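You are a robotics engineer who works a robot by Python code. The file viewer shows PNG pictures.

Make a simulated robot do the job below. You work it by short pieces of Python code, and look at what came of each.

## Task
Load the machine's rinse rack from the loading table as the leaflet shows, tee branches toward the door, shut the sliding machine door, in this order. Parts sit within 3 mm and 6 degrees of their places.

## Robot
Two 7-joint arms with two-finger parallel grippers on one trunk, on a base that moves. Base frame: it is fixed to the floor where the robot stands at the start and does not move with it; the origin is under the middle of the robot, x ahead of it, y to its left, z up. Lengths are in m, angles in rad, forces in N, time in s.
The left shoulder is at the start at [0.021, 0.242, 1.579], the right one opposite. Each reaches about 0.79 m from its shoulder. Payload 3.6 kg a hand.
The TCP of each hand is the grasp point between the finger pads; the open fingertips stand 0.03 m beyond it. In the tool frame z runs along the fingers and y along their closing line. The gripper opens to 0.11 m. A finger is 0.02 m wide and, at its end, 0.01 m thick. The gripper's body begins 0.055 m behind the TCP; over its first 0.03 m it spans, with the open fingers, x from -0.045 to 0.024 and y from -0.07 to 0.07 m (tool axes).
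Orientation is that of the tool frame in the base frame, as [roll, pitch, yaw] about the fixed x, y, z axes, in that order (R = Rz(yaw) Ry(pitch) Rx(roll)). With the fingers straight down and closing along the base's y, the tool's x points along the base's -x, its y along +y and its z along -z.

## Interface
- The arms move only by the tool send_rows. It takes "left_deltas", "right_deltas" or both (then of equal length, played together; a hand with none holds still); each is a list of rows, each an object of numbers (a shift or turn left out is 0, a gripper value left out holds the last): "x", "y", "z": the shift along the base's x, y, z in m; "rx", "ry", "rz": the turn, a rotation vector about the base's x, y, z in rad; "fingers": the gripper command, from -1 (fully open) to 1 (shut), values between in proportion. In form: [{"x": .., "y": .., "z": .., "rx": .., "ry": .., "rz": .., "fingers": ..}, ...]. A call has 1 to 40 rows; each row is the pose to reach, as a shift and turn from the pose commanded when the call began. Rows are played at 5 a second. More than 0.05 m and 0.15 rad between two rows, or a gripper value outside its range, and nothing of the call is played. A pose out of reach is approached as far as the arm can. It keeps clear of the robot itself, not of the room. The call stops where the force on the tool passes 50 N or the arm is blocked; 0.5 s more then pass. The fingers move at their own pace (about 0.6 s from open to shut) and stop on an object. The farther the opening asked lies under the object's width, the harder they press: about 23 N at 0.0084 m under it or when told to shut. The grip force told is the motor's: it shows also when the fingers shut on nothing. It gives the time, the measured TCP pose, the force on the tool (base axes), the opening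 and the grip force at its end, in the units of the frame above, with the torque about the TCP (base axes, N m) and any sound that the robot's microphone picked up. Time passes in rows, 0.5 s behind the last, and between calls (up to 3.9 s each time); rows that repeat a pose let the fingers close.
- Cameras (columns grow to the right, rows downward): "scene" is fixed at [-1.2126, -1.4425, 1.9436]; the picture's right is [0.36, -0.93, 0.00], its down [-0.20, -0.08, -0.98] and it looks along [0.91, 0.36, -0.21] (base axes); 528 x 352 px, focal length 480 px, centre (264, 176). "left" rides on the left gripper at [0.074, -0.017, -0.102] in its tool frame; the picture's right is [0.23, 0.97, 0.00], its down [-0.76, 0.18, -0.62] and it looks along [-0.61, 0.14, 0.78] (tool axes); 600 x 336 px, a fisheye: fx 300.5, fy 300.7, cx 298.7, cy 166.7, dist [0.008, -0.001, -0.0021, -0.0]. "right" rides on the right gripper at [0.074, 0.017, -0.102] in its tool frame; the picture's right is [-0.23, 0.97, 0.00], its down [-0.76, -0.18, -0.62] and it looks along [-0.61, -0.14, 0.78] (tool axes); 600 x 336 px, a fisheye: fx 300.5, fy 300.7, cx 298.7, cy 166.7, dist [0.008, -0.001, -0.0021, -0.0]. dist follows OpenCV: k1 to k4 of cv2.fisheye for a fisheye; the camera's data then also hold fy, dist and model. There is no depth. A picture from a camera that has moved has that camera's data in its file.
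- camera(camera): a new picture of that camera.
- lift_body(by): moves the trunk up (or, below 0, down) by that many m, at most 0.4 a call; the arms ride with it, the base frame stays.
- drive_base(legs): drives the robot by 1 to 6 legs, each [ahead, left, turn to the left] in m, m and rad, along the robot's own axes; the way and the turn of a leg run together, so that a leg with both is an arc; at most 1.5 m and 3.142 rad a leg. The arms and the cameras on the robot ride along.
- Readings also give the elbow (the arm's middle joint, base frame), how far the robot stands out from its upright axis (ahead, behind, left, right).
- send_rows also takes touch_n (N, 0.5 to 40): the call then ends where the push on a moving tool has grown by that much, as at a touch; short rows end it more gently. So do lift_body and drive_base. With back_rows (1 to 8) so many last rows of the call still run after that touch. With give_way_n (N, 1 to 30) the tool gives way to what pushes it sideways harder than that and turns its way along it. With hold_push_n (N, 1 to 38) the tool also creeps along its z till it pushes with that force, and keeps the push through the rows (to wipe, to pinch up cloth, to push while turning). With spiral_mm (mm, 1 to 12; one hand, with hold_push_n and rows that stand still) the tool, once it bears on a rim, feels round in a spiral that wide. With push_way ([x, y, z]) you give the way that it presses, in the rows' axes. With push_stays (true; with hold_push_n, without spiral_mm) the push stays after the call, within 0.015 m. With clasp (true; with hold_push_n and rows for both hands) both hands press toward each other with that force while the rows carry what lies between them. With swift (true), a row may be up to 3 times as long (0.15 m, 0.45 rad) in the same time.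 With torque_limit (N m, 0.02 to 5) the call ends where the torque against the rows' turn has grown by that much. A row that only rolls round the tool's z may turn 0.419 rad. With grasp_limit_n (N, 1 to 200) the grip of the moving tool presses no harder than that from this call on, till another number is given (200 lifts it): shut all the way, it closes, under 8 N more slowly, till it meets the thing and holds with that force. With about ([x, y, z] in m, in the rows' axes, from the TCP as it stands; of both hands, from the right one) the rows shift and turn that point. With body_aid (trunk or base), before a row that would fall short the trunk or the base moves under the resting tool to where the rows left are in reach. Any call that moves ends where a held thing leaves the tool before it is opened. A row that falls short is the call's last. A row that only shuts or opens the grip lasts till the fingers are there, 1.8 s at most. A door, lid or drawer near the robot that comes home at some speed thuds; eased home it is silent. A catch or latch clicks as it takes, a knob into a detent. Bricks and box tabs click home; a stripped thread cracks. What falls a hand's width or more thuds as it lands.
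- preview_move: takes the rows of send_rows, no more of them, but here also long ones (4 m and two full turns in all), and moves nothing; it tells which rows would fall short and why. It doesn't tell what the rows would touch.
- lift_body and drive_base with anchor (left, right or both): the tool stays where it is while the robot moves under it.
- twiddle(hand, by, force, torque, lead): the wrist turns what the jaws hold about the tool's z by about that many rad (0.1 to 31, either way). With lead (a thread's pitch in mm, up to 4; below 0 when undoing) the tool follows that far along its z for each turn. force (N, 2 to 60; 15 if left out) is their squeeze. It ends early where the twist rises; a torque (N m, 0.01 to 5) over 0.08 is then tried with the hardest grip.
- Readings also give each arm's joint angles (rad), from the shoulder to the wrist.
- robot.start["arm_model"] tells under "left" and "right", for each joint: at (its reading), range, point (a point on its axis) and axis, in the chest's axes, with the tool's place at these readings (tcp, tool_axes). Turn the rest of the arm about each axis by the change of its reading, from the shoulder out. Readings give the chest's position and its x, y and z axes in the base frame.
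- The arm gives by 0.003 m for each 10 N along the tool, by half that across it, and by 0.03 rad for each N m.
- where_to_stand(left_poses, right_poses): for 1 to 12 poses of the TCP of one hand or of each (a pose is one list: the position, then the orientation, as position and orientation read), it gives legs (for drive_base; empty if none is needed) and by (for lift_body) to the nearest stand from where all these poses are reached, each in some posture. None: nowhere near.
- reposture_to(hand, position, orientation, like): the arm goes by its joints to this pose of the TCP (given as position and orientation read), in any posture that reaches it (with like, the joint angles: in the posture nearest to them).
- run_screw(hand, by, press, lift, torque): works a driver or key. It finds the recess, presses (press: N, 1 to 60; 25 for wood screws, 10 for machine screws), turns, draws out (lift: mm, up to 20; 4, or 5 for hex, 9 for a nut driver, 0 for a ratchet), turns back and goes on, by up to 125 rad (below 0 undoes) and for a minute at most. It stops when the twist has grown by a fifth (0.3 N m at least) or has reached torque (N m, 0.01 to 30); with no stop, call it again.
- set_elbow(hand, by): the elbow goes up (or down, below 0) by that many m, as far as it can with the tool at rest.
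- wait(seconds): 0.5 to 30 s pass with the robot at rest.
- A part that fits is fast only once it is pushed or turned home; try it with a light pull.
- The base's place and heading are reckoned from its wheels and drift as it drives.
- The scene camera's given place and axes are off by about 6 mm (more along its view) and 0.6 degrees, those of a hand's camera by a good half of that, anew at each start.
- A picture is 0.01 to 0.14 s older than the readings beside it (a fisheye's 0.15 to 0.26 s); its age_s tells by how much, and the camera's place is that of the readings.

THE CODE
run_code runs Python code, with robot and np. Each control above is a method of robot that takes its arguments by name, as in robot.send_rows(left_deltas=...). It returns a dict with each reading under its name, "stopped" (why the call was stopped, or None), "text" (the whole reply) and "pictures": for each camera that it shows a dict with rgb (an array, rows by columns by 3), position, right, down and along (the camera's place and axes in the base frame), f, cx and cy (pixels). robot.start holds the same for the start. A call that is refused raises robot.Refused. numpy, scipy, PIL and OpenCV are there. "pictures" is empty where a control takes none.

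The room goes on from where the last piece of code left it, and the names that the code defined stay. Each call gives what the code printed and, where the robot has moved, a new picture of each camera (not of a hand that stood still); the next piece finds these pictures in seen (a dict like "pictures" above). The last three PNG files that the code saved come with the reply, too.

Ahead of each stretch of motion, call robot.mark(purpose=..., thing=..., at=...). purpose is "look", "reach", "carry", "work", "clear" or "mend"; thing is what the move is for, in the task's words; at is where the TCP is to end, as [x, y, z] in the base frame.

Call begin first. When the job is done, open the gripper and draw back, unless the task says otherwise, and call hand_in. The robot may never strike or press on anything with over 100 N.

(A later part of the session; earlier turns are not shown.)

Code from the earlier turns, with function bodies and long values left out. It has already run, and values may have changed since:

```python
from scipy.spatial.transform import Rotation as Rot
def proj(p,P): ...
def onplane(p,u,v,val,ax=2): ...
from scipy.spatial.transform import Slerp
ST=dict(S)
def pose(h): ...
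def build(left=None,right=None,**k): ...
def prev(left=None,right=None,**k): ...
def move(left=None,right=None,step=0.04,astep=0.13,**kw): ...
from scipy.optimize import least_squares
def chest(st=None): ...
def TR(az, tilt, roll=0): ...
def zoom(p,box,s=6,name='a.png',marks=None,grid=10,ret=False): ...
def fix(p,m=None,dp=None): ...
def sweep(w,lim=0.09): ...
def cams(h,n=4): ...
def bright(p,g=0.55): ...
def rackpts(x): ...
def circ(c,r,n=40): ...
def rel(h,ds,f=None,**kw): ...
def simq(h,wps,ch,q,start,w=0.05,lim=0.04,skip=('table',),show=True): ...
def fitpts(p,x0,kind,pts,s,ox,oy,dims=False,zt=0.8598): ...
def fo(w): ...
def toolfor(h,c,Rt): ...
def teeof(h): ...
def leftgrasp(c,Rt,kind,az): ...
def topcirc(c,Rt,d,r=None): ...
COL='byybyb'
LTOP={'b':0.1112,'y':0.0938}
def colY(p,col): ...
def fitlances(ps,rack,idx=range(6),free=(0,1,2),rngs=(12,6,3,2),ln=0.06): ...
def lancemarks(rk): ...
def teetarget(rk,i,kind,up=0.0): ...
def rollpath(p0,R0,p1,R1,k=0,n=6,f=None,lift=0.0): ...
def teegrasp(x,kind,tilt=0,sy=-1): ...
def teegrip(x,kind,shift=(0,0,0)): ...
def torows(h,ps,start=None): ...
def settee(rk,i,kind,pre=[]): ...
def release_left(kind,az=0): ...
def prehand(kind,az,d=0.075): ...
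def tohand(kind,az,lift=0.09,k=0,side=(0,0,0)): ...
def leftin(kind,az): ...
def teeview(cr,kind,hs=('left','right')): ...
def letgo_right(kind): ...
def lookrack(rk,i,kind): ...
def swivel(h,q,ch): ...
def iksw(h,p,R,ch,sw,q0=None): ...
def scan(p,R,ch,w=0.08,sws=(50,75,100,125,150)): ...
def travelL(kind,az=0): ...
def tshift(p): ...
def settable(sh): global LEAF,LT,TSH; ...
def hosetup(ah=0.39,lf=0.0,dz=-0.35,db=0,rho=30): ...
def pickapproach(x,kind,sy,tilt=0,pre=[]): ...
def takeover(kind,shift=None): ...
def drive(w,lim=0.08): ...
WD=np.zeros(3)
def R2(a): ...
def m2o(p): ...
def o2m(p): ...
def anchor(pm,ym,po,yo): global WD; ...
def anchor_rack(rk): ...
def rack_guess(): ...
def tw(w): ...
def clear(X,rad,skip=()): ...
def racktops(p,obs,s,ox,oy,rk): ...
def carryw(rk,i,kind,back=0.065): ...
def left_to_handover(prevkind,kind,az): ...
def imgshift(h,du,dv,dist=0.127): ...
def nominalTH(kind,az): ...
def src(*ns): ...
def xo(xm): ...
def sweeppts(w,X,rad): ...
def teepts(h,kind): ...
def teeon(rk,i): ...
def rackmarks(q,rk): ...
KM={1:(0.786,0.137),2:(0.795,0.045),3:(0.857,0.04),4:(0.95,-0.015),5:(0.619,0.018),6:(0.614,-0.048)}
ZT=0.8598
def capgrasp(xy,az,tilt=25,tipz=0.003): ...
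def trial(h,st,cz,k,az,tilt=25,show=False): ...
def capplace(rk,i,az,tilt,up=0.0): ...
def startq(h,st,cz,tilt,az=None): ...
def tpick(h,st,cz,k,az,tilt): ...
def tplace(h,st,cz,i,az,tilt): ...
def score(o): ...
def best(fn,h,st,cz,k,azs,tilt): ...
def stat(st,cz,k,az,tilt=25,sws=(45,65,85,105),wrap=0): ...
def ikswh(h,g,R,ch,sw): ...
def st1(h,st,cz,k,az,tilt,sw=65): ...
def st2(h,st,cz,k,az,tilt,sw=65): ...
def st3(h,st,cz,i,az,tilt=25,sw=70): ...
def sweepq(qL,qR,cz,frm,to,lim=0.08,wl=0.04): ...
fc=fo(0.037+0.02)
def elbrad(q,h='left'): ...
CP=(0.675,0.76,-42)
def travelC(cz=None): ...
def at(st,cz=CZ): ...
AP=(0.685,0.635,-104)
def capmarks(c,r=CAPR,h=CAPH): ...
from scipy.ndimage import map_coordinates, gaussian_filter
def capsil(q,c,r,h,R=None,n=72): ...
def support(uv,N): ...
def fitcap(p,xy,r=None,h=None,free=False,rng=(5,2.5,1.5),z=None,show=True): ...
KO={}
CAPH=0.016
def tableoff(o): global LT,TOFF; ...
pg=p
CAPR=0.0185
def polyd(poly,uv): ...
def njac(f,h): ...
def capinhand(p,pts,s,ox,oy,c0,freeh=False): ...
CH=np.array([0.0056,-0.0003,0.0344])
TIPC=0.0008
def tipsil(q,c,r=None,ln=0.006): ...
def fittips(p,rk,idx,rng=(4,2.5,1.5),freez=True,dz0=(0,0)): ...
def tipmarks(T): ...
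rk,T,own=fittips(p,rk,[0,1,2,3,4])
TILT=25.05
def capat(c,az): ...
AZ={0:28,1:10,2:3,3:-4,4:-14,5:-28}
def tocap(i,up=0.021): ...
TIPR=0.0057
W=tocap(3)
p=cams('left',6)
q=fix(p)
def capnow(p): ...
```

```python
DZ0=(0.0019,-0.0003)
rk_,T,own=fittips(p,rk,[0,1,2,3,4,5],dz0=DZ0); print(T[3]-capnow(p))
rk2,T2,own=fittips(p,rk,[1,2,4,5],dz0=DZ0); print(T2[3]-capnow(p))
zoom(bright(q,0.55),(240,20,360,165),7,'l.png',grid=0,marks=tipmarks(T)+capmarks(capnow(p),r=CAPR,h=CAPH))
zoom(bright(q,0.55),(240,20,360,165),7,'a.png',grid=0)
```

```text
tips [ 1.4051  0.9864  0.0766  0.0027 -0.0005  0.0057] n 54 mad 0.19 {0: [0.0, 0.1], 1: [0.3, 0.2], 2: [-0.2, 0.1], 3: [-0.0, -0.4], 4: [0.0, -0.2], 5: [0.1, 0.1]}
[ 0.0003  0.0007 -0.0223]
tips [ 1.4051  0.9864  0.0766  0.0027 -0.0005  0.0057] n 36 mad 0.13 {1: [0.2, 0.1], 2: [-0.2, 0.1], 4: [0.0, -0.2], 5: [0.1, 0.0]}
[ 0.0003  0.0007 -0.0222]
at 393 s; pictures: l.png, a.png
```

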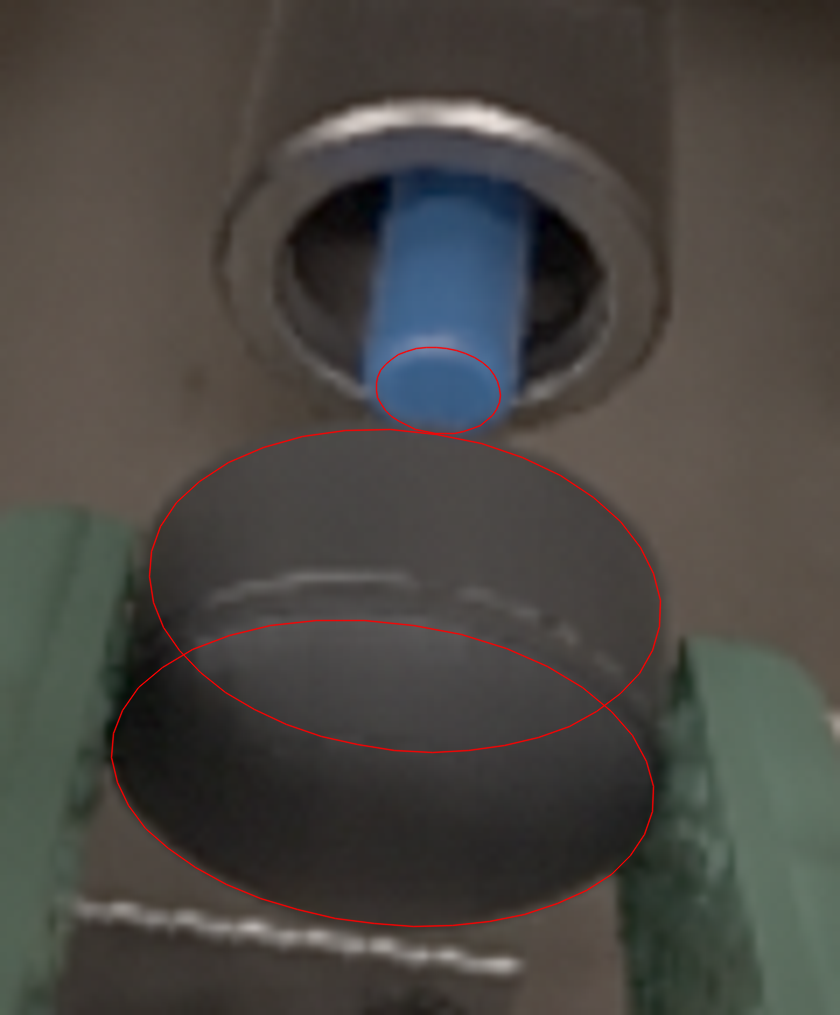

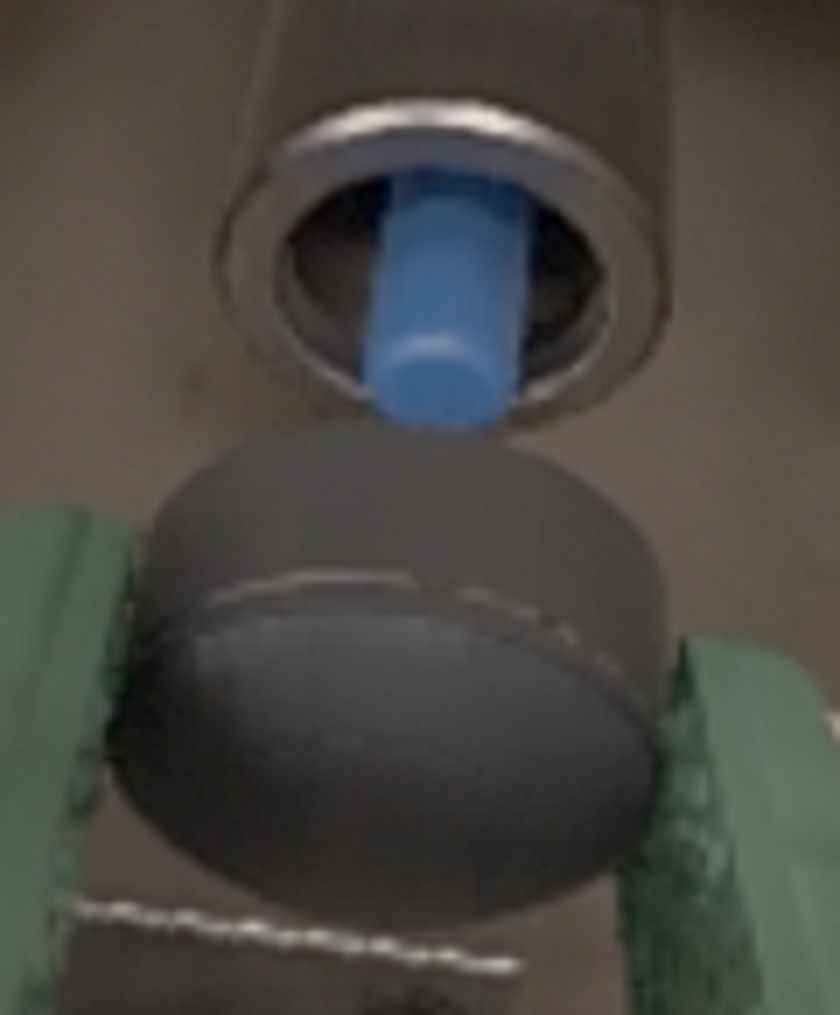

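```python
rk=rk_
def capdown(o,depth=0.0135,extra=0.004,touch=6):
    d=-o[2]; zs_=[0.003]
    while zs_[-1]<d+depth+extra-1e-6:
        t=zs_[-1]; zs_.append(min(t+(0.005 if t<d-0.007 else 0.003 if t<d+depth-0.004 else 0.002),d+depth+extra))
    P0=pose('left')[0]; r=rel('left',[(o[0],o[1],-z) for z in zs_],touch_n=touch); print('past the tip by',(P0[2]-pose('left')[0][2]-d).round(4)); return r
o=T[3]-capnow(p); r=capdown(o)
p=cams('left',6); q=fix(p); rk_,T,own=fittips(p,rk,[0,1,2,4,5],dz0=DZ0); print(T[3]-capnow(p))
zoom(bright(q,0.55),(200,0,400,180),5,'l.png',grid=0,marks=tipmarks(T)+capmarks(capnow(p),r=CAPR,h=CAPH))
```

```text
t 396.6 stopped: stopped in row 13 (left hand): the force on the tool changed by as much as was asked; the commanded pose now lies on the row's line, as far along as the tool got base [0.6226, 0.805, -0.659] chest [0.6373, 0.7958, 1.3502]
  left [1.3989, 0.9541, 1.0644] [3.14, 0.441, 3.138] F [1.4, -0.6, -1.0] M [0.01, -0.05, -0.04] open 0.0372 23.0 q [0.759, 1.03, -0.567, 1.194, 1.295, -1.496, 1.068] elb [1.0662, 1.0985, 1.2321]
  | left joints allow a turn about the tool's z of: [4.014, -1.92]
  | stopped in row 13 (left hand): the force on the tool changed by as much as was asked; the commanded pose now lies on the row's line, as far along as the tool got
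past the tip by 0.0122
tips [ 1.405   0.987   0.0723  0.0014 -0.0005  0.0056] n 45 mad 0.2 {0: [0.2, 0.0], 1: [0.0, 0.2], 2: [-0.3, 0.3], 4: [0.1, -0.3], 5: [0.1, -0.1]}
[-0.001  -0.0008  0.011 ]
at 397 s; pictures: scene, left, l.png
```

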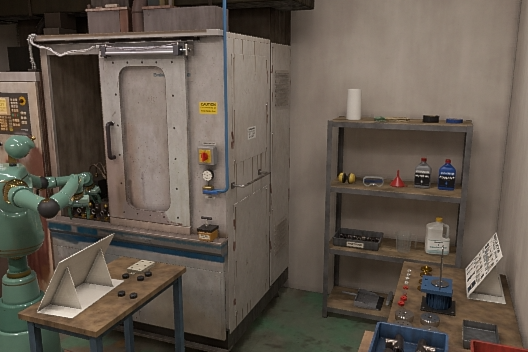

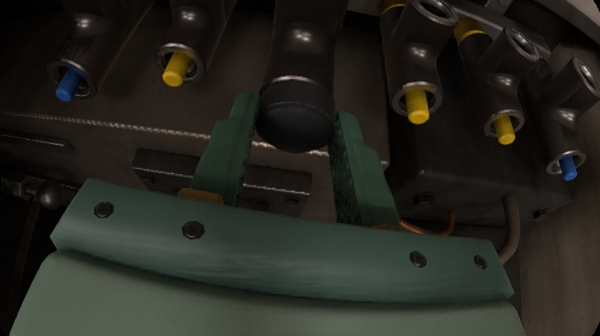

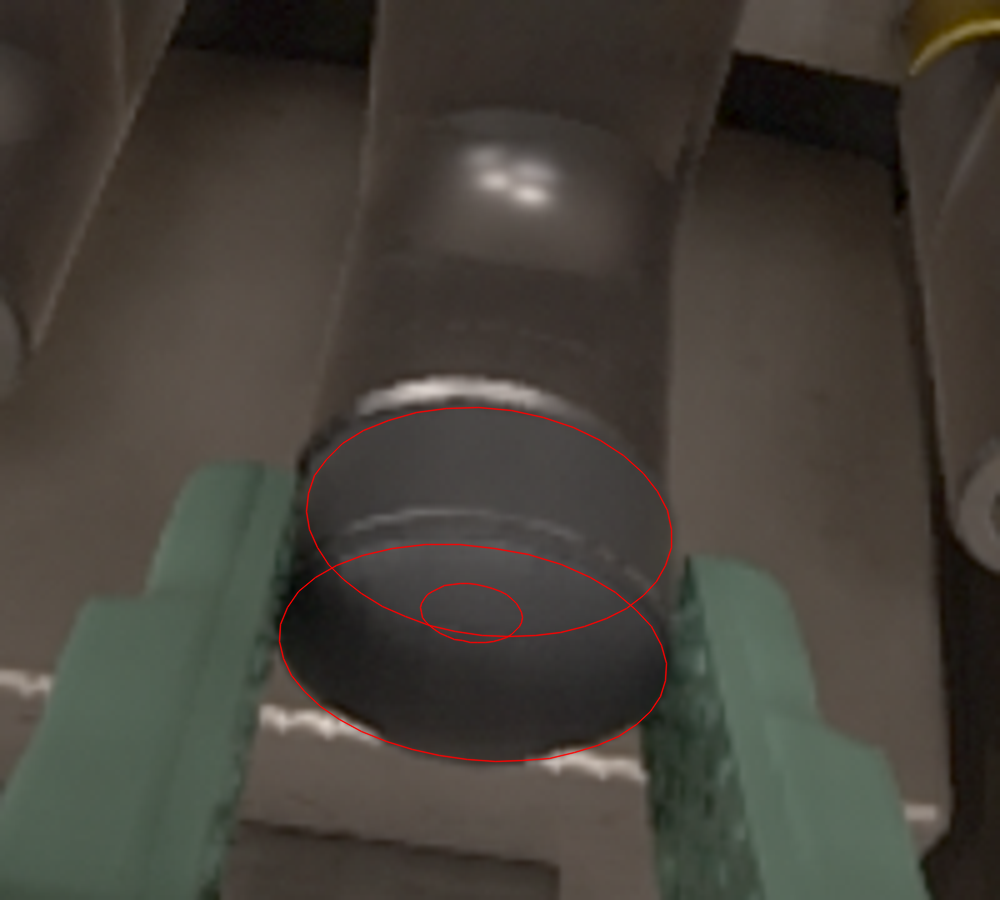

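```python
robot.mark(purpose='work',thing='cap',at=[float(v) for v in pose('left')[0]-[0,0,0.002]])
P0=pose('left')[0]
r=rel('left',[(0,0,-z) for z in (0.0015,0.003,0.004,0.005,0.006,0.006,0.006)],touch_n=24); print(pose('left')[0]-P0, r.get('heard'))
p=cams('left',6); q=fix(p); rk_,T,own=fittips(p,rk,[0,1,2,4,5],dz0=DZ0); print(T[3]-capnow(p))
zoom(bright(q,0.55),(200,0,400,180),5,'l.png',grid=0,marks=tipmarks(T)+capmarks(capnow(p),r=CAPR,h=CAPH))
```

```text
t 398.1 stopped: None base [0.6226, 0.805, -0.659] chest [0.6368, 0.7957, 1.3503]
  left [1.3978, 0.9547, 1.0644] [-3.14, 0.448, 3.14] F [4.5, -0.4, 8.9] M [0.06, -0.02, -0.02] open 0.0372 22.9 q [0.754, 1.03, -0.565, 1.196, 1.288, -1.485, 1.068] elb [1.0667, 1.0936, 1.2286]
  | left joints allow a turn about the tool's z of: [4.014, -1.92]
[-0.0011  0.0006  0.    ] None
tips [ 1.4045  0.9876  0.0742  0.0022 -0.0005  0.0057] n 45 mad 0.16 {0: [-0.1, -0.3], 1: [-0.0, 0.0], 2: [0.0, 0.2], 4: [0.1, -0.1], 5: [-0.1, 0.2]}
[-0.0006 -0.0007  0.0116]
at 398 s; pictures: scene, l.png
```

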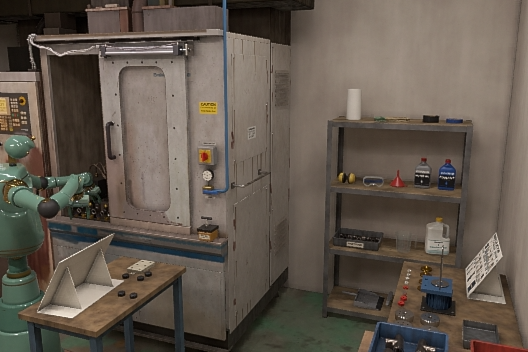

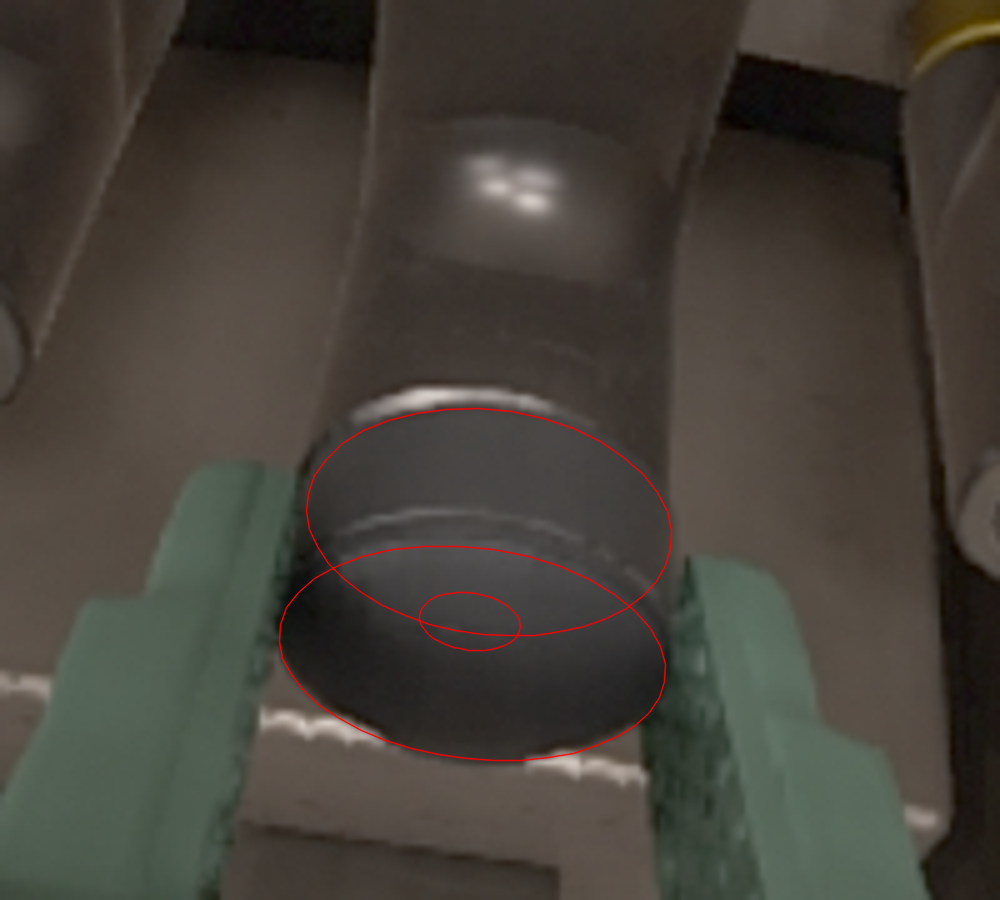

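```python
P0=pose('left')[0]
r=rel('left',[(0,0,-z) for z in (0.002,0.004,0.006,0.0075,0.0085,0.0085)],touch_n=22); print(pose('left')[0]-P0, r.get('heard'))
p=cams('left',6); q=fix(p); rk_,T,own=fittips(p,rk,[0,1,2,4,5],dz0=DZ0); print(T[3]-capnow(p))
zoom(bright(q,0.55),(200,0,400,180),5,'l.png',grid=0,marks=tipmarks(T)+capmarks(capnow(p),r=CAPR,h=CAPH))
```

```text
t 399.5 stopped: None base [0.6226, 0.8051, -0.659] chest [0.6327, 0.7944, 1.3514]
  left [1.3975, 0.9546, 1.0641] [-3.138, 0.461, -3.139] F [5.1, -0.3, 25.8] M [-0.01, -0.19, 0.01] open 0.0372 22.0 q [0.745, 1.03, -0.564, 1.197, 1.272, -1.464, 1.068] elb [1.0637, 1.1001, 1.2318]
  | left joints allow a turn about the tool's z of: [4.014, -3.491]
[-0.0003 -0.0001 -0.0003] None
tips [ 1.4045  0.9876  0.0747  0.0022 -0.0005  0.0057] n 45 mad 0.11 {0: [0.0, -0.2], 1: [-0.1, 0.1], 2: [0.0, 0.2], 4: [0.1, -0.2], 5: [-0.1, 0.1]}
[-0.0008 -0.0005  0.0118]
at 400 s; pictures: scene, l.png
```

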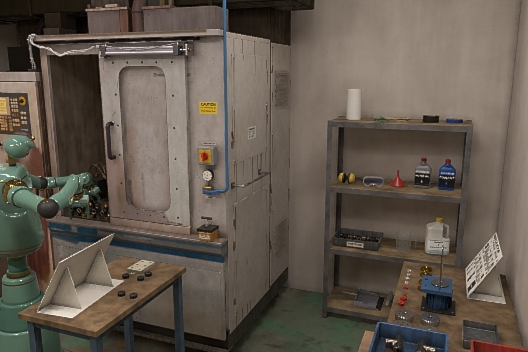

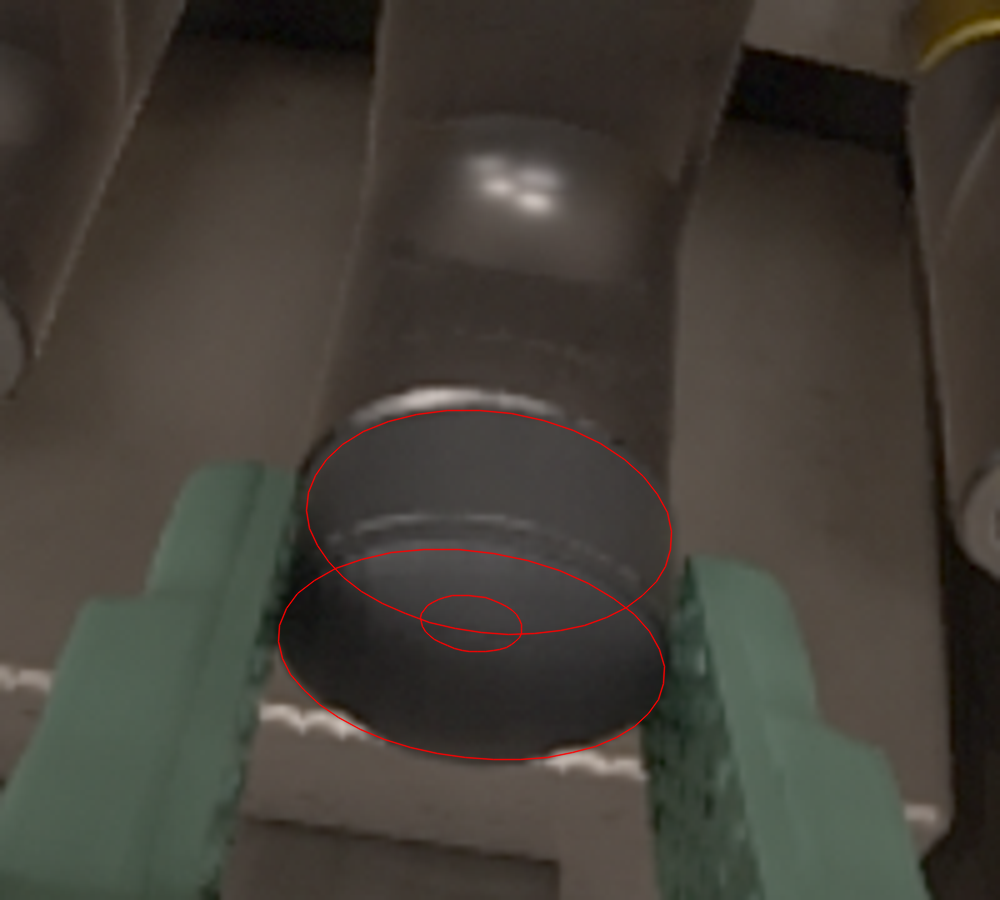

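```python
r=rel('left',[(0,0,z) for z in (0.006,0.012,0.0155,0.0175,0.0185,0.0185)]); print(pose('left')[0]-P0, r.get('heard'))
p=cams('left',6); q=fix(p); rk_,T,own=fittips(p,rk,[0,1,2,4,5],dz0=DZ0); print(T[3]-capnow(p))
zoom(bright(q,0.55),(200,0,400,180),5,'l.png',grid=0,marks=tipmarks(T)+capmarks(capnow(p),r=CAPR,h=CAPH))
```

```text
t 400.8 stopped: None base [0.6226, 0.805, -0.659] chest [0.6373, 0.7951, 1.3509]
  left [1.3998, 0.956, 1.0685] [-3.141, 0.44, 3.138] F [0.1, -1.7, -1.8] M [-0.05, 0.0, -0.01] open 0.0372 23.1 q [0.764, 1.033, -0.562, 1.197, 1.302, -1.508, 1.07] elb [1.0648, 1.0979, 1.2318]
  | left joints allow a turn about the tool's z of: [4.014, -1.92]
[0.002  0.0013 0.0041] None
tips [ 1.4061  0.9888  0.0729  0.0017 -0.0004  0.0056] n 45 mad 0.13 {0: [-0.1, -0.2], 1: [0.1, 0.0], 2: [-0.1, 0.2], 4: [0.1, -0.2], 5: [-0.1, 0.2]}
[-0.0008 -0.0008  0.0073]
at 401 s; pictures: scene, left, l.png
```

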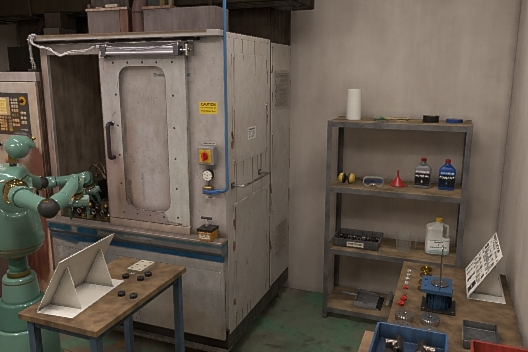

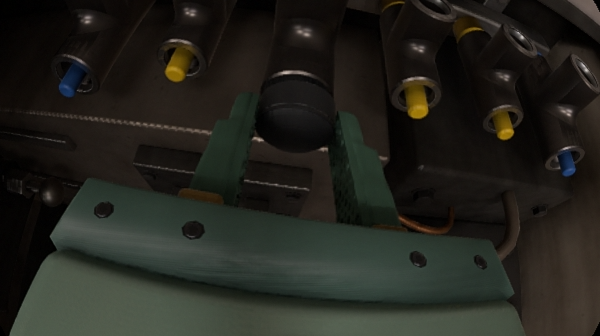

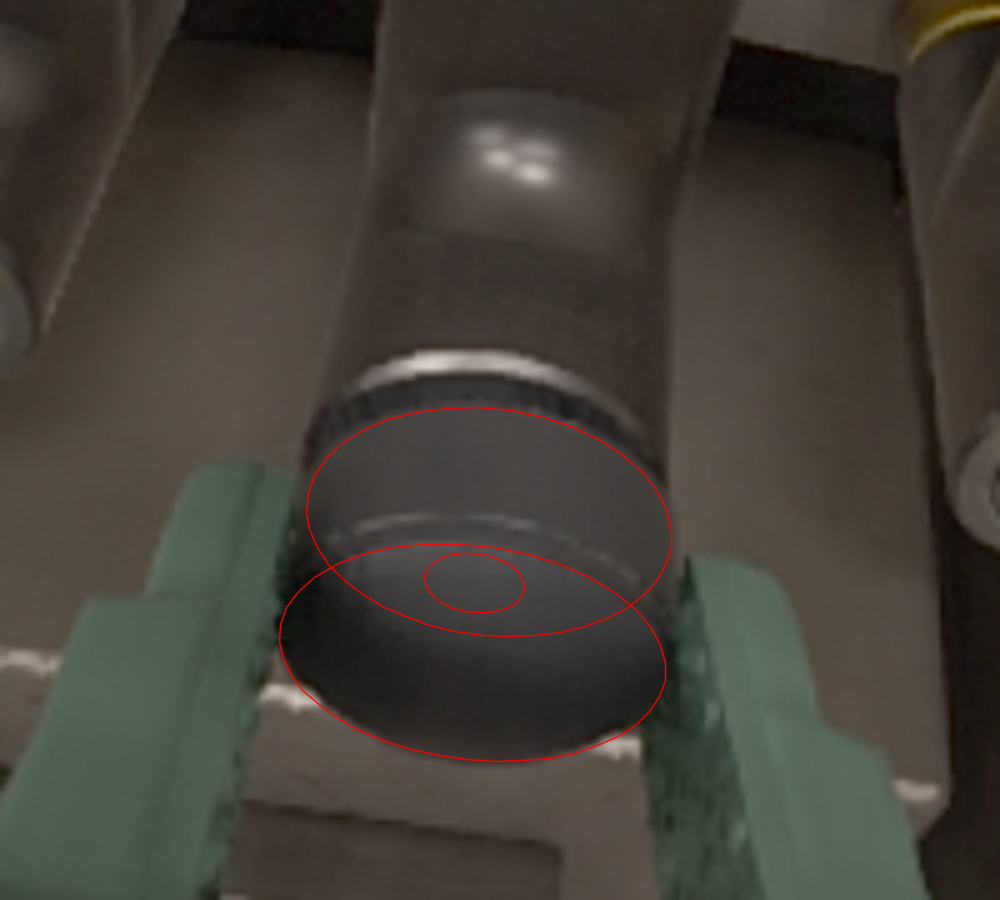

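```python
def caprelease(i,down=0.0):
    P,R=pose('left'); P=P-[0,0,down]; z=R.apply([0,0,1]); b=o2m(P); f1=fo(0.037+0.011); tl=travelC()
    mid=m2o([1.32,float(np.clip(b[1]-0.12*np.tan(np.radians(AZ[i])),0.80,0.99)),max(b[2]+0.075,1.14)])
    pre=[(P,R,None,0.003),(P,R)] if down else []
    return pre+[(P,R,f1),(P,R,f1),(P-0.035*z,R,f1,0.018),(mid,Slerp([0,1],Rot.concatenate([R,tl[1]]))(0.25),fc),(*tl,fc)]
W=caprelease(3,0.0055); simq('left',W,chest(),ST['left_joint angles'],None,w=0.057,lim=0.05)
robot.mark(purpose='clear',thing='cap',at=[float(v) for v in W[-1][0]])
r=move(left=W); CAPPED={3}
p=cams('left',6); q=fix(p)
zoom(bright(q,0.6),(330,90,590,220),5,'l.png',grid=0)
sweep(tw([AP]),0.1)
```

```text
left n 20 err 0.0003 q [ 1.09  0.9  -0.97  2.38  1.99 -2.51  2.51] elb [1.1  1.04 1.25] jm 3 0.14 q6max -1.53 {'fixture': (0.049, 21, 1)}
t 405.4 stopped: None base [0.6226, 0.805, -0.659] chest [0.6368, 0.7951, 1.3509]
  left [1.086, 0.7583, 1.1759] [-3.141, 0.434, 2.8] F [0.1, -0.8, 0.1] M [0.0, -0.01, 0.0] open 0.057 0.0 q [1.063, 0.941, -0.955, 2.367, 1.925, -2.426, 2.409] elb [1.0914, 1.0492, 1.2545]
  | left joints allow a turn about the tool's z of: [5.585, -0.698]
{'L:door': (0.057, 7), 'L:handle': (0.062, 7), 'L:leaf': (0.083, 25)}
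at 405 s; pictures: scene, left, l.png
```

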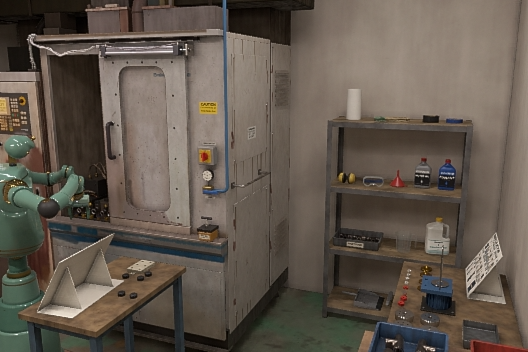

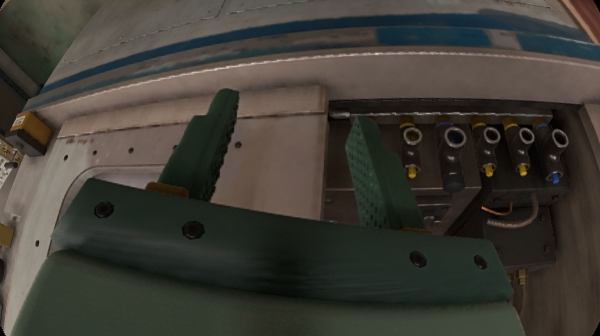

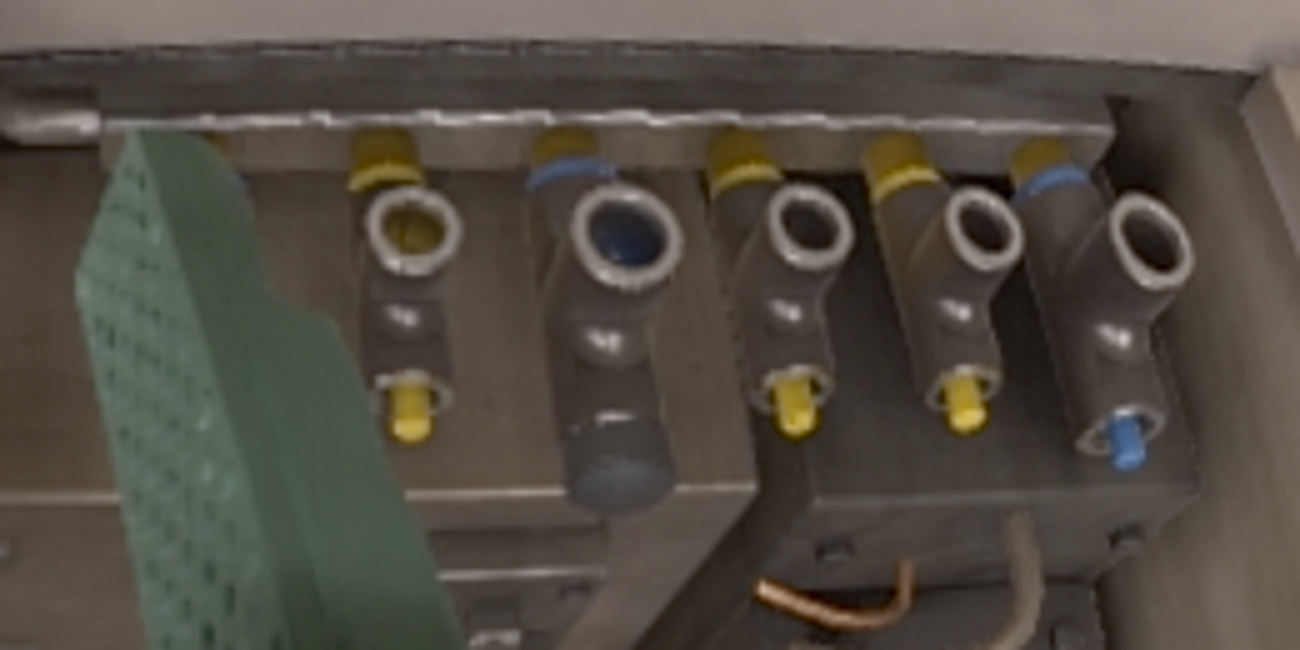

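```python
robot.mark(purpose='reach',thing='cap',at=[float(v) for v in capgrasp(KO[3],-100)[0]])
r=drive(tw([AP]))
p=cams('left',6); q=fix(p); M=[]
for k in (2,3):
    x=fitcap(p,KO[k],rng=(8,5,2.5,1.5)); print(k,x[:2]-KO[k]); KO[k]=x[:2]; M+=capmarks(np.r_[x[:2],ZT],r=CAPR,h=CAPH)
zoom(bright(q,0.7),(150,0,450,120),4,'l.png',marks=M)
```

```text
{'L:door': (0.057, 7), 'L:handle': (0.062, 7)}
t 408.6 None [0.6513, 0.6703, -1.759]
cap [0.7931 0.0732 0.0185 0.016 ] map [0.7888 0.0309] n 40.0 mad 0.09
2 [ 0.0061 -0.0011]
cap [0.8562 0.0716 0.0185 0.016 ] map [0.8517 0.0251] n 40.0 mad 0.1
3 [ 0.0058 -0.0009]
at 409 s; pictures: scene, right, left, l.png
```

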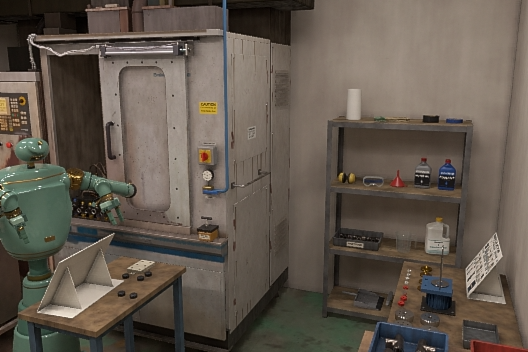

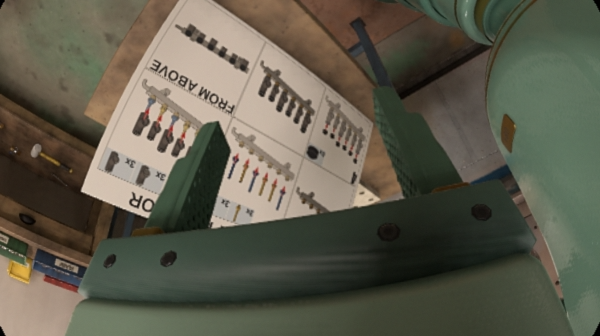

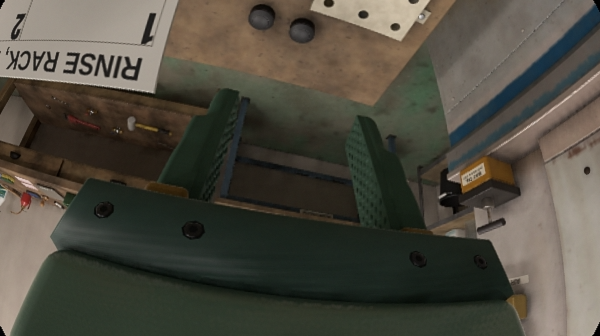

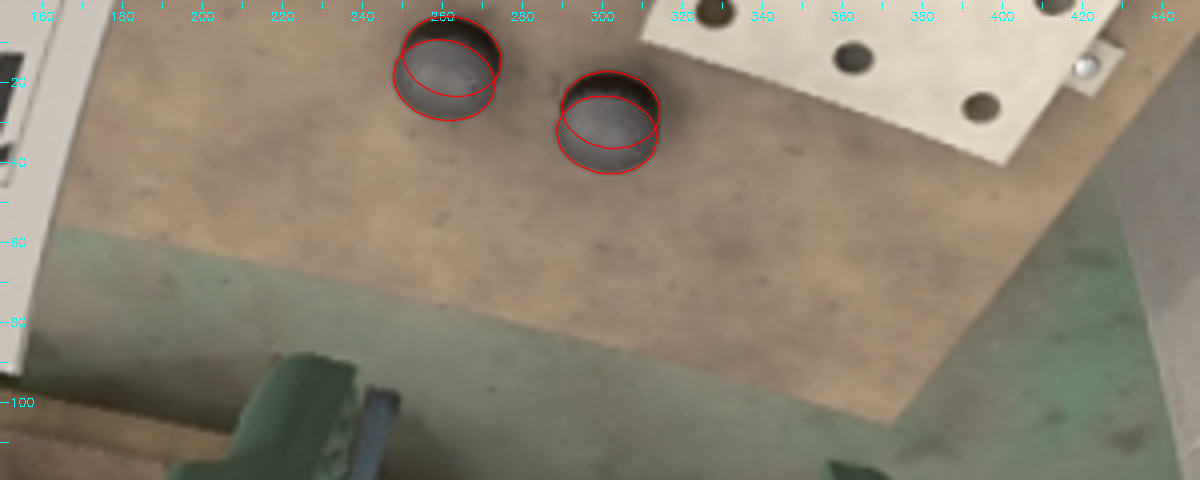

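```python
tableoff(np.mean([o2m(KO[k])-KM[k] for k in (2,3)],0)); print(TOFF)
def capover(k,az,via,w=0.054,up=0.031,go=True):
    global GAZ,GK
    GAZ=az;GK=k; g,R,z=capgrasp(KO[k],az); P,R0=pose('left'); f=fo(w)
    S=Slerp([0,1],Rot.concatenate([R0,R])); W=[(v,S(t),f) for v,t in via]+[(g+[0,0,up],R,f,0.03)]
    _,_,e,b=simq('left',W+[(g,R)],chest(),ST['left_joint angles'],None,w=w,lim=0.07); r=robot.preview_move(**build(W))
    if 'fall short' in r['text'] or not go or b['leaf'][0]<0.02: print(r['text']); return None
    robot.mark(purpose='reach',thing='cap',at=[float(v) for v in g]); move(left=W)
    p=cams('left',4); q=fix(p); x=fitcap(p,KO[k],rng=(10,6,3,2)); print('moved by',x[:2]-KO[k]); KO[k]=x[:2]
    zoom(bright(q,0.7),(100,0,500,200),3,'l.png',marks=capmarks(np.r_[x[:2],ZT],r=CAPR,h=CAPH)); return p
p=capover(3,-115,[(np.array([0.868,0.15,1.07]),0.6)])
```

```text
[-0.0058 -0.0145]
left n 13 err 0.0002 q [ 0.55  0.59 -0.66  1.3   1.03 -1.2   0.44] elb [1.02 0.41 1.12] jm 3 0.2 q6max -1.2 {'leaf': (0.059, 25, 0)}
t 411.3 stopped: None base [0.6513, 0.6704, -1.759] chest [0.6475, 0.655, 1.3501]
  left [0.8599, 0.0833, 0.9269] [3.141, 0.434, 1.139] F [-0.7, 1.0, -0.3] M [-0.03, -0.01, -0.01] open 0.054 0.1 q [0.583, 0.653, -0.675, 1.361, 1.11, -1.264, 0.492] elb [1.0268, 0.4095, 1.137]
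  | left joints allow a turn about the tool's z of: [3.665, -3.491]
cap [0.8577 0.0758 0.0185 0.016 ] map [0.8535 0.0292] n 40.0 mad 0.49
moved by [0.0015 0.0042]
at 411 s; pictures: scene, left, l.png
```

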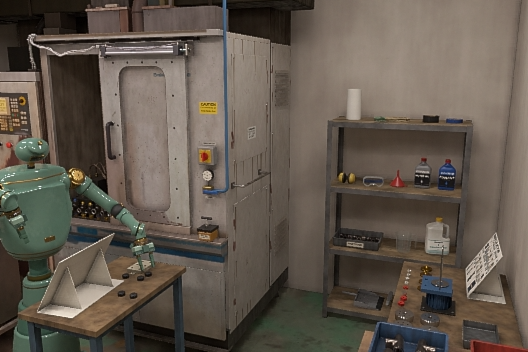

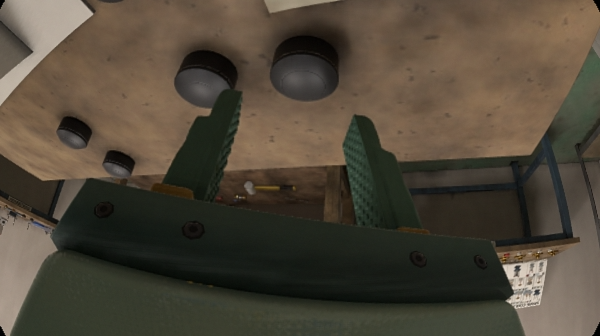

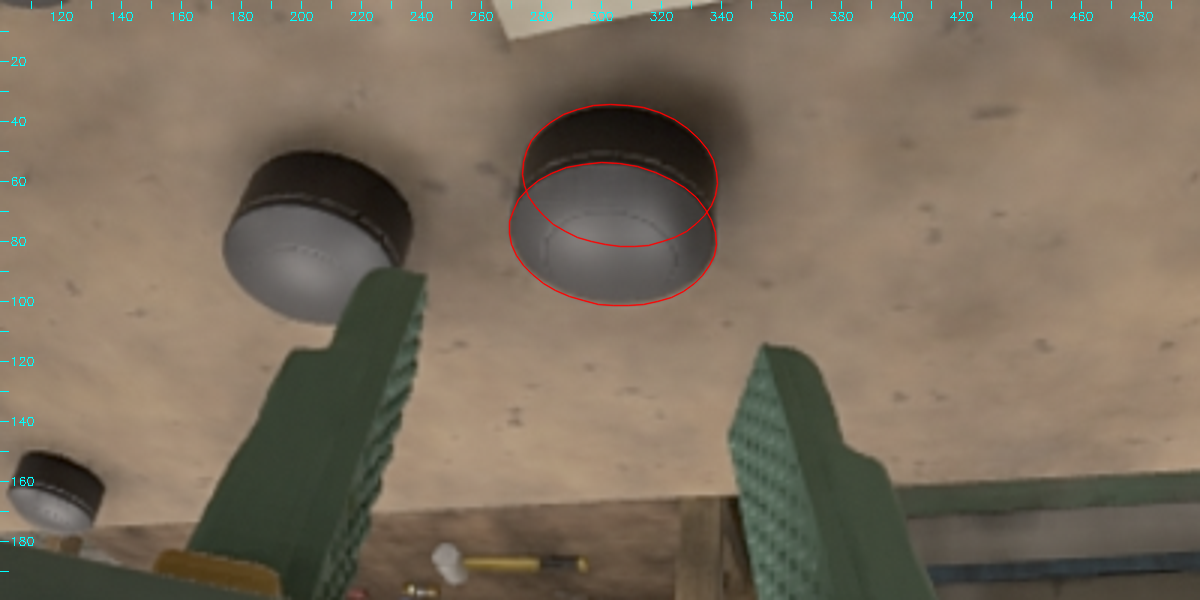

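```python
def fitcap3(p,c,rng=(6,3,2,1.5),sz=0.004,show=True,skip=None,R=None,feat=None):
    q=fix(p); im=p['f32'].astype(float); Fm=gaussian_filter(im[...,0]-im[...,2] if feat is None else feat,0.7); x=np.array(c,float); z0=x[2]
    an=np.linspace(0,2*np.pi,48,endpoint=False); N=np.c_[np.cos(an),np.sin(an)]
    for rg in rng:
        uv=capsil(q,x,CAPR,CAPH,R,n=240); pts=uv[(uv@N.T).argmax(0)]; ts=np.arange(-rg,rg+.01,0.1); obs=[];w=[]
        for pt,n in zip(pts,N):
            S=pt+ts[:,None]*n; v=map_coordinates(Fm,[S[:,1],S[:,0]],order=3,mode='nearest'); g=np.gradient(v); j=g.argmax()
            obs.append(S[j]@n); w.append(float(0<j<len(ts)-1 and S[j,1]>1 and not (skip and skip(S[j]))))
        obs=np.array(obs);w=np.array(w)
        f=lambda y:np.r_[w*(support(capsil(q,y,CAPR,CAPH,R,n=240),N)-obs),(y[2]-z0)/sz]
        so=least_squares(f,x,x_scale=1e-3,loss='soft_l1',f_scale=0.4,jac=njac(f,[1e-4]*3)); x=so.x
    if show: P,Rr=p['tcp']; print('cap',x.round(4),'tool',Rr.inv().apply(x-P).round(4),'n',w.sum(),'mad',np.median(np.abs(so.fun[:-1][w>0])).round(2))
    return x
c3=fitcap3(p,np.r_[KO[3],ZT]); q=fix(p)
c2=fitcap3(p,np.r_[KO[2]+[0.001,0.004],ZT],skip=lambda u:u[0]>208 and u[1]>84)
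for k,(u,v) in {5:(73,138),6:(117,170)}.items():
    c=onplane(q,u,v,c3[2]+CAPH); x=fitcap(p,c,z=c3[2]); KO[k]=x[:2]; print(k,o2m(KO[k])-KM[k])
print(o2m(c3)[:2]-KM[3],o2m(c2)[:2]-KM[2])
```

```text
cap [0.8573 0.0745 0.8584] tool [0.0206 0.0013 0.066 ] n 48.0 mad 0.2
cap [0.7946 0.076  0.8583] tool [-0.002  -0.0563  0.0765] n 38.0 mad 0.11
cap [0.6089 0.0437 0.0185 0.016 ] map [0.6031 0.0136] n 37.0 mad 0.22
5 [-0.0159 -0.0044]
cap [ 0.6156 -0.0251  0.0185  0.016 ] map [ 0.6052 -0.0555] n 39.0 mad 0.29
6 [-0.0088 -0.0075]
[-0.004  -0.0121] [-0.0045 -0.0115]
at 411 s; pictures: none, as the robot has not moved
```

```python
CN=np.array([0.0062,-0.0003,0.035])
def capgrip(c):
    global CH,pg
    P,R=pose('left'); d=c-R.apply(CN)-P; print('descend',d.round(4))
    r=rel('left',[(0.7*d[0],0.7*d[1],0.12*d[2]),(d[0],d[1],0.3*d[2]),(d[0],d[1],0.52*d[2]),(d[0],d[1],0.74*d[2]),(d[0],d[1],0.91*d[2]),tuple(d)],touch_n=5)
    p=cams('left',4); P,R=p['tcp']; c=fitcap3(p,P+R.apply(CN)); o=R.inv().apply(c-P)
    if r['stopped'] or np.abs(o-CN).max()>0.004: zoom(bright(fix(p),0.7),(170,30,420,230),4,'l.png',marks=capmarks(c,r=CAPR,h=CAPH)); return False
    move(left=[(None,None,1.0)]); p=cams('left',6); P,R=p['tcp']; pg=p
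    # in the hand: the depth from before the grip, the place across the view from the rims now
    q=fix(p); o[1]=-0.0003; c=P+R.apply(o); v=c-q['position']; v/=np.linalg.norm(v)
    c2=fitcap3(p,c,sz=0.0008,skip=lambda u:abs(u[0]-296)>27); dd=c2-c; dd-=v*(dd@v); CH=R.inv().apply(c+dd-P); print('CH',CH.round(4))
    zoom(bright(q,0.6),(220,50,380,180),6,'l.png',grid=0,marks=capmarks(c+dd,r=CAPR,h=CAPH))
    return abs(ST['left_opening']-0.0372)<0.002
ok=capgrip(c3); print(ok)
```

```text
descend [ 0.0015 -0.0007 -0.0342]
t 413.2 stopped: None base [0.6513, 0.6704, -1.759] chest [0.6475, 0.655, 1.3501]
  left [0.8617, 0.0805, 0.8933] [3.141, 0.435, 1.139] F [-0.4, 0.4, 1.0] M [0.01, 0.01, 0.01] open 0.054 0.0 q [0.572, 0.607, -0.688, 1.243, 1.066, -1.154, 0.403] elb [1.0144, 0.4109, 1.1285]
  | left joints allow a turn about the tool's z of: [3.491, -4.712]
cap [0.856  0.074  0.8602] tool [ 0.0065 -0.0025  0.0335] n 48.0 mad 0.2
t 414.7 stopped: None base [0.6513, 0.6704, -1.759] chest [0.6475, 0.655, 1.3501]
  left [0.8619, 0.0801, 0.8931] [3.141, 0.431, 1.134] F [-0.3, -0.4, -0.1] M [0.02, 0.03, 0.03] open 0.0376 23.2 q [0.574, 0.606, -0.688, 1.237, 1.072, -1.154, 0.391] elb [1.0144, 0.4109, 1.1285]
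  | left joints allow a turn about the tool's z of: [3.491, -4.712]
cap [0.858  0.0731 0.8612] tool [ 0.006  -0.0005  0.0323] n 16.0 mad 0.44
CH [ 0.0056 -0.0004  0.0331]
True
at 415 s; pictures: scene, left, l.png
```

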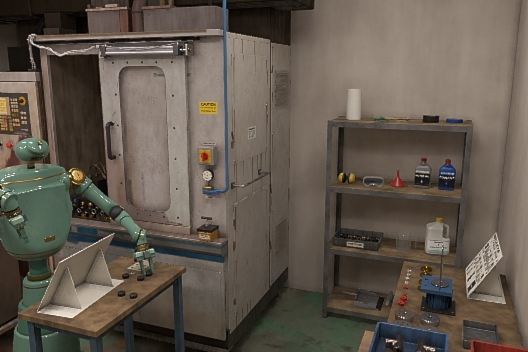

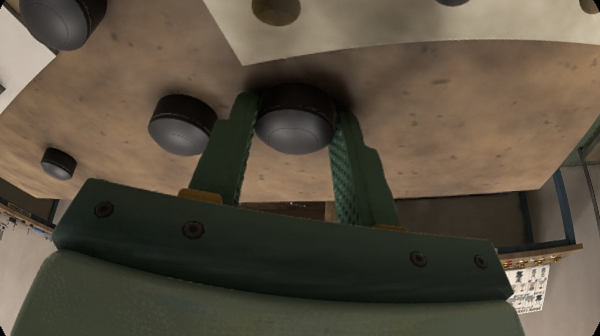

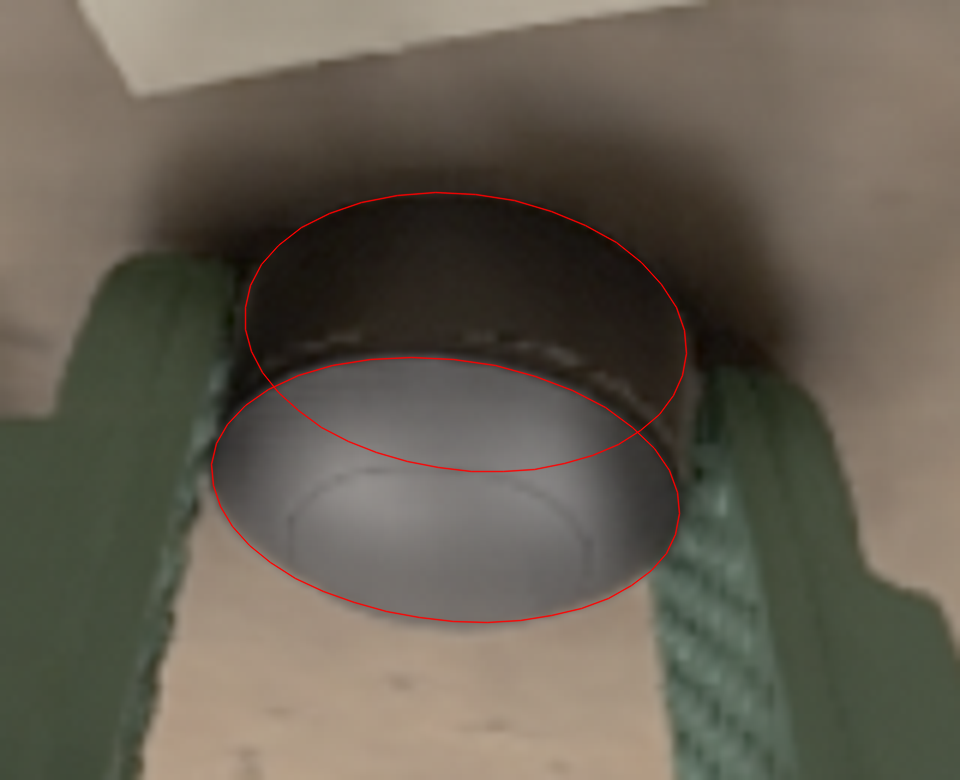

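```python
def caplift(i,via):
    P,R=pose('left'); tl=travelC(); S=Slerp([0,1],Rot.concatenate([R,tl[1]]))
    W=[(P+[0,0,0.02],R,None,0.01),(P+[0,0,0.045],R)]+[(v,S(t)) for v,t in via]+[tl]
    _,_,e,b=simq('left',W,chest(),ST['left_joint angles'],None,w=0.04,lim=0.07)
    if b['leaf'][0]<0.02 or 'fall short' in robot.preview_move(**build(W))['text']: return False
    robot.mark(purpose='carry',thing='cap',at=[float(v) for v in capplace(rk,i,AZ[i],25)[0]]); r=move(left=W); return not r['stopped']
def torack(w=None):
    global rk,T
    r=drive(tw(w or [CP])); p=cams('left',6)
    rk_,T,own=fittips(p,rk,[j for j in range(5) if j not in CAPPED],rng=(7,4,2.5,1.5),dz0=DZ0); print('rack moved',rk_[:3]-rk[:3]); rk=rk_
    zoom(bright(fix(p),0.6),(330,90,600,220),4,'l.png',grid=0,marks=tipmarks(T)); return p
if caplift(0,[(np.array([0.87,0.15,1.07]),0.4)]):
    p=torack()
    W=tocap(0,0.023); simq('left',W+[capat(T[0]-[0,0,0.013],AZ[0])],chest(),ST['left_joint angles'],None,w=0.04,lim=0.05)
```

```text
left n 14 err 0.0002 q [ 1.08  0.89 -0.96  2.36  1.98 -2.51  2.49] elb [1.08 0.35 1.25] jm 3 0.15 q6max -1.21 {'leaf': (0.063, 29, 6)}
t 417.9 stopped: None base [0.6513, 0.6704, -1.759] chest [0.6474, 0.655, 1.3501]
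  left [0.8221, 0.2358, 1.1765] [3.14, 0.441, 1.693] F [0.1, 0.0, 0.1] M [-0.01, 0.0, 0.03] open 0.0376 23.3 q [1.044, 0.939, -0.932, 2.365, 1.913, -2.428, 2.382] elb [1.0825, 0.3719, 1.252]
  | left joints allow a turn about the tool's z of: [5.585, -0.698]
{'L:door': (0.057, 7), 'L:handle': (0.066, 7), 'L:leaf': (0.078, 25)}
t 421.2 None [0.6278, 0.7943, -0.645]
tips [ 1.4039  0.9898  0.0712  0.003  -0.0004  0.0054] n 36 mad 0.15 {0: [0.1, -0.1], 1: [0.1, 0.1], 2: [-0.1, 0.2], 4: [0.1, -0.3]}
rack moved [-0.0012  0.0033 -0.0053]
left n 18 err 0.0001 q [ 0.61  1.41 -0.74  1.17  1.49 -1.31  1.4 ] elb [1.04 1.18 1.3 ] jm 3 0.1 q6max -1.25 {'wallL': (0.025, 37, 14), 'ctrl': (0.048, 37, 14), 'fixture': (0.043, 25, 17), 'jamb': (0.004, 37, 13)}
at 421 s; pictures: scene, right, left, l.png
```

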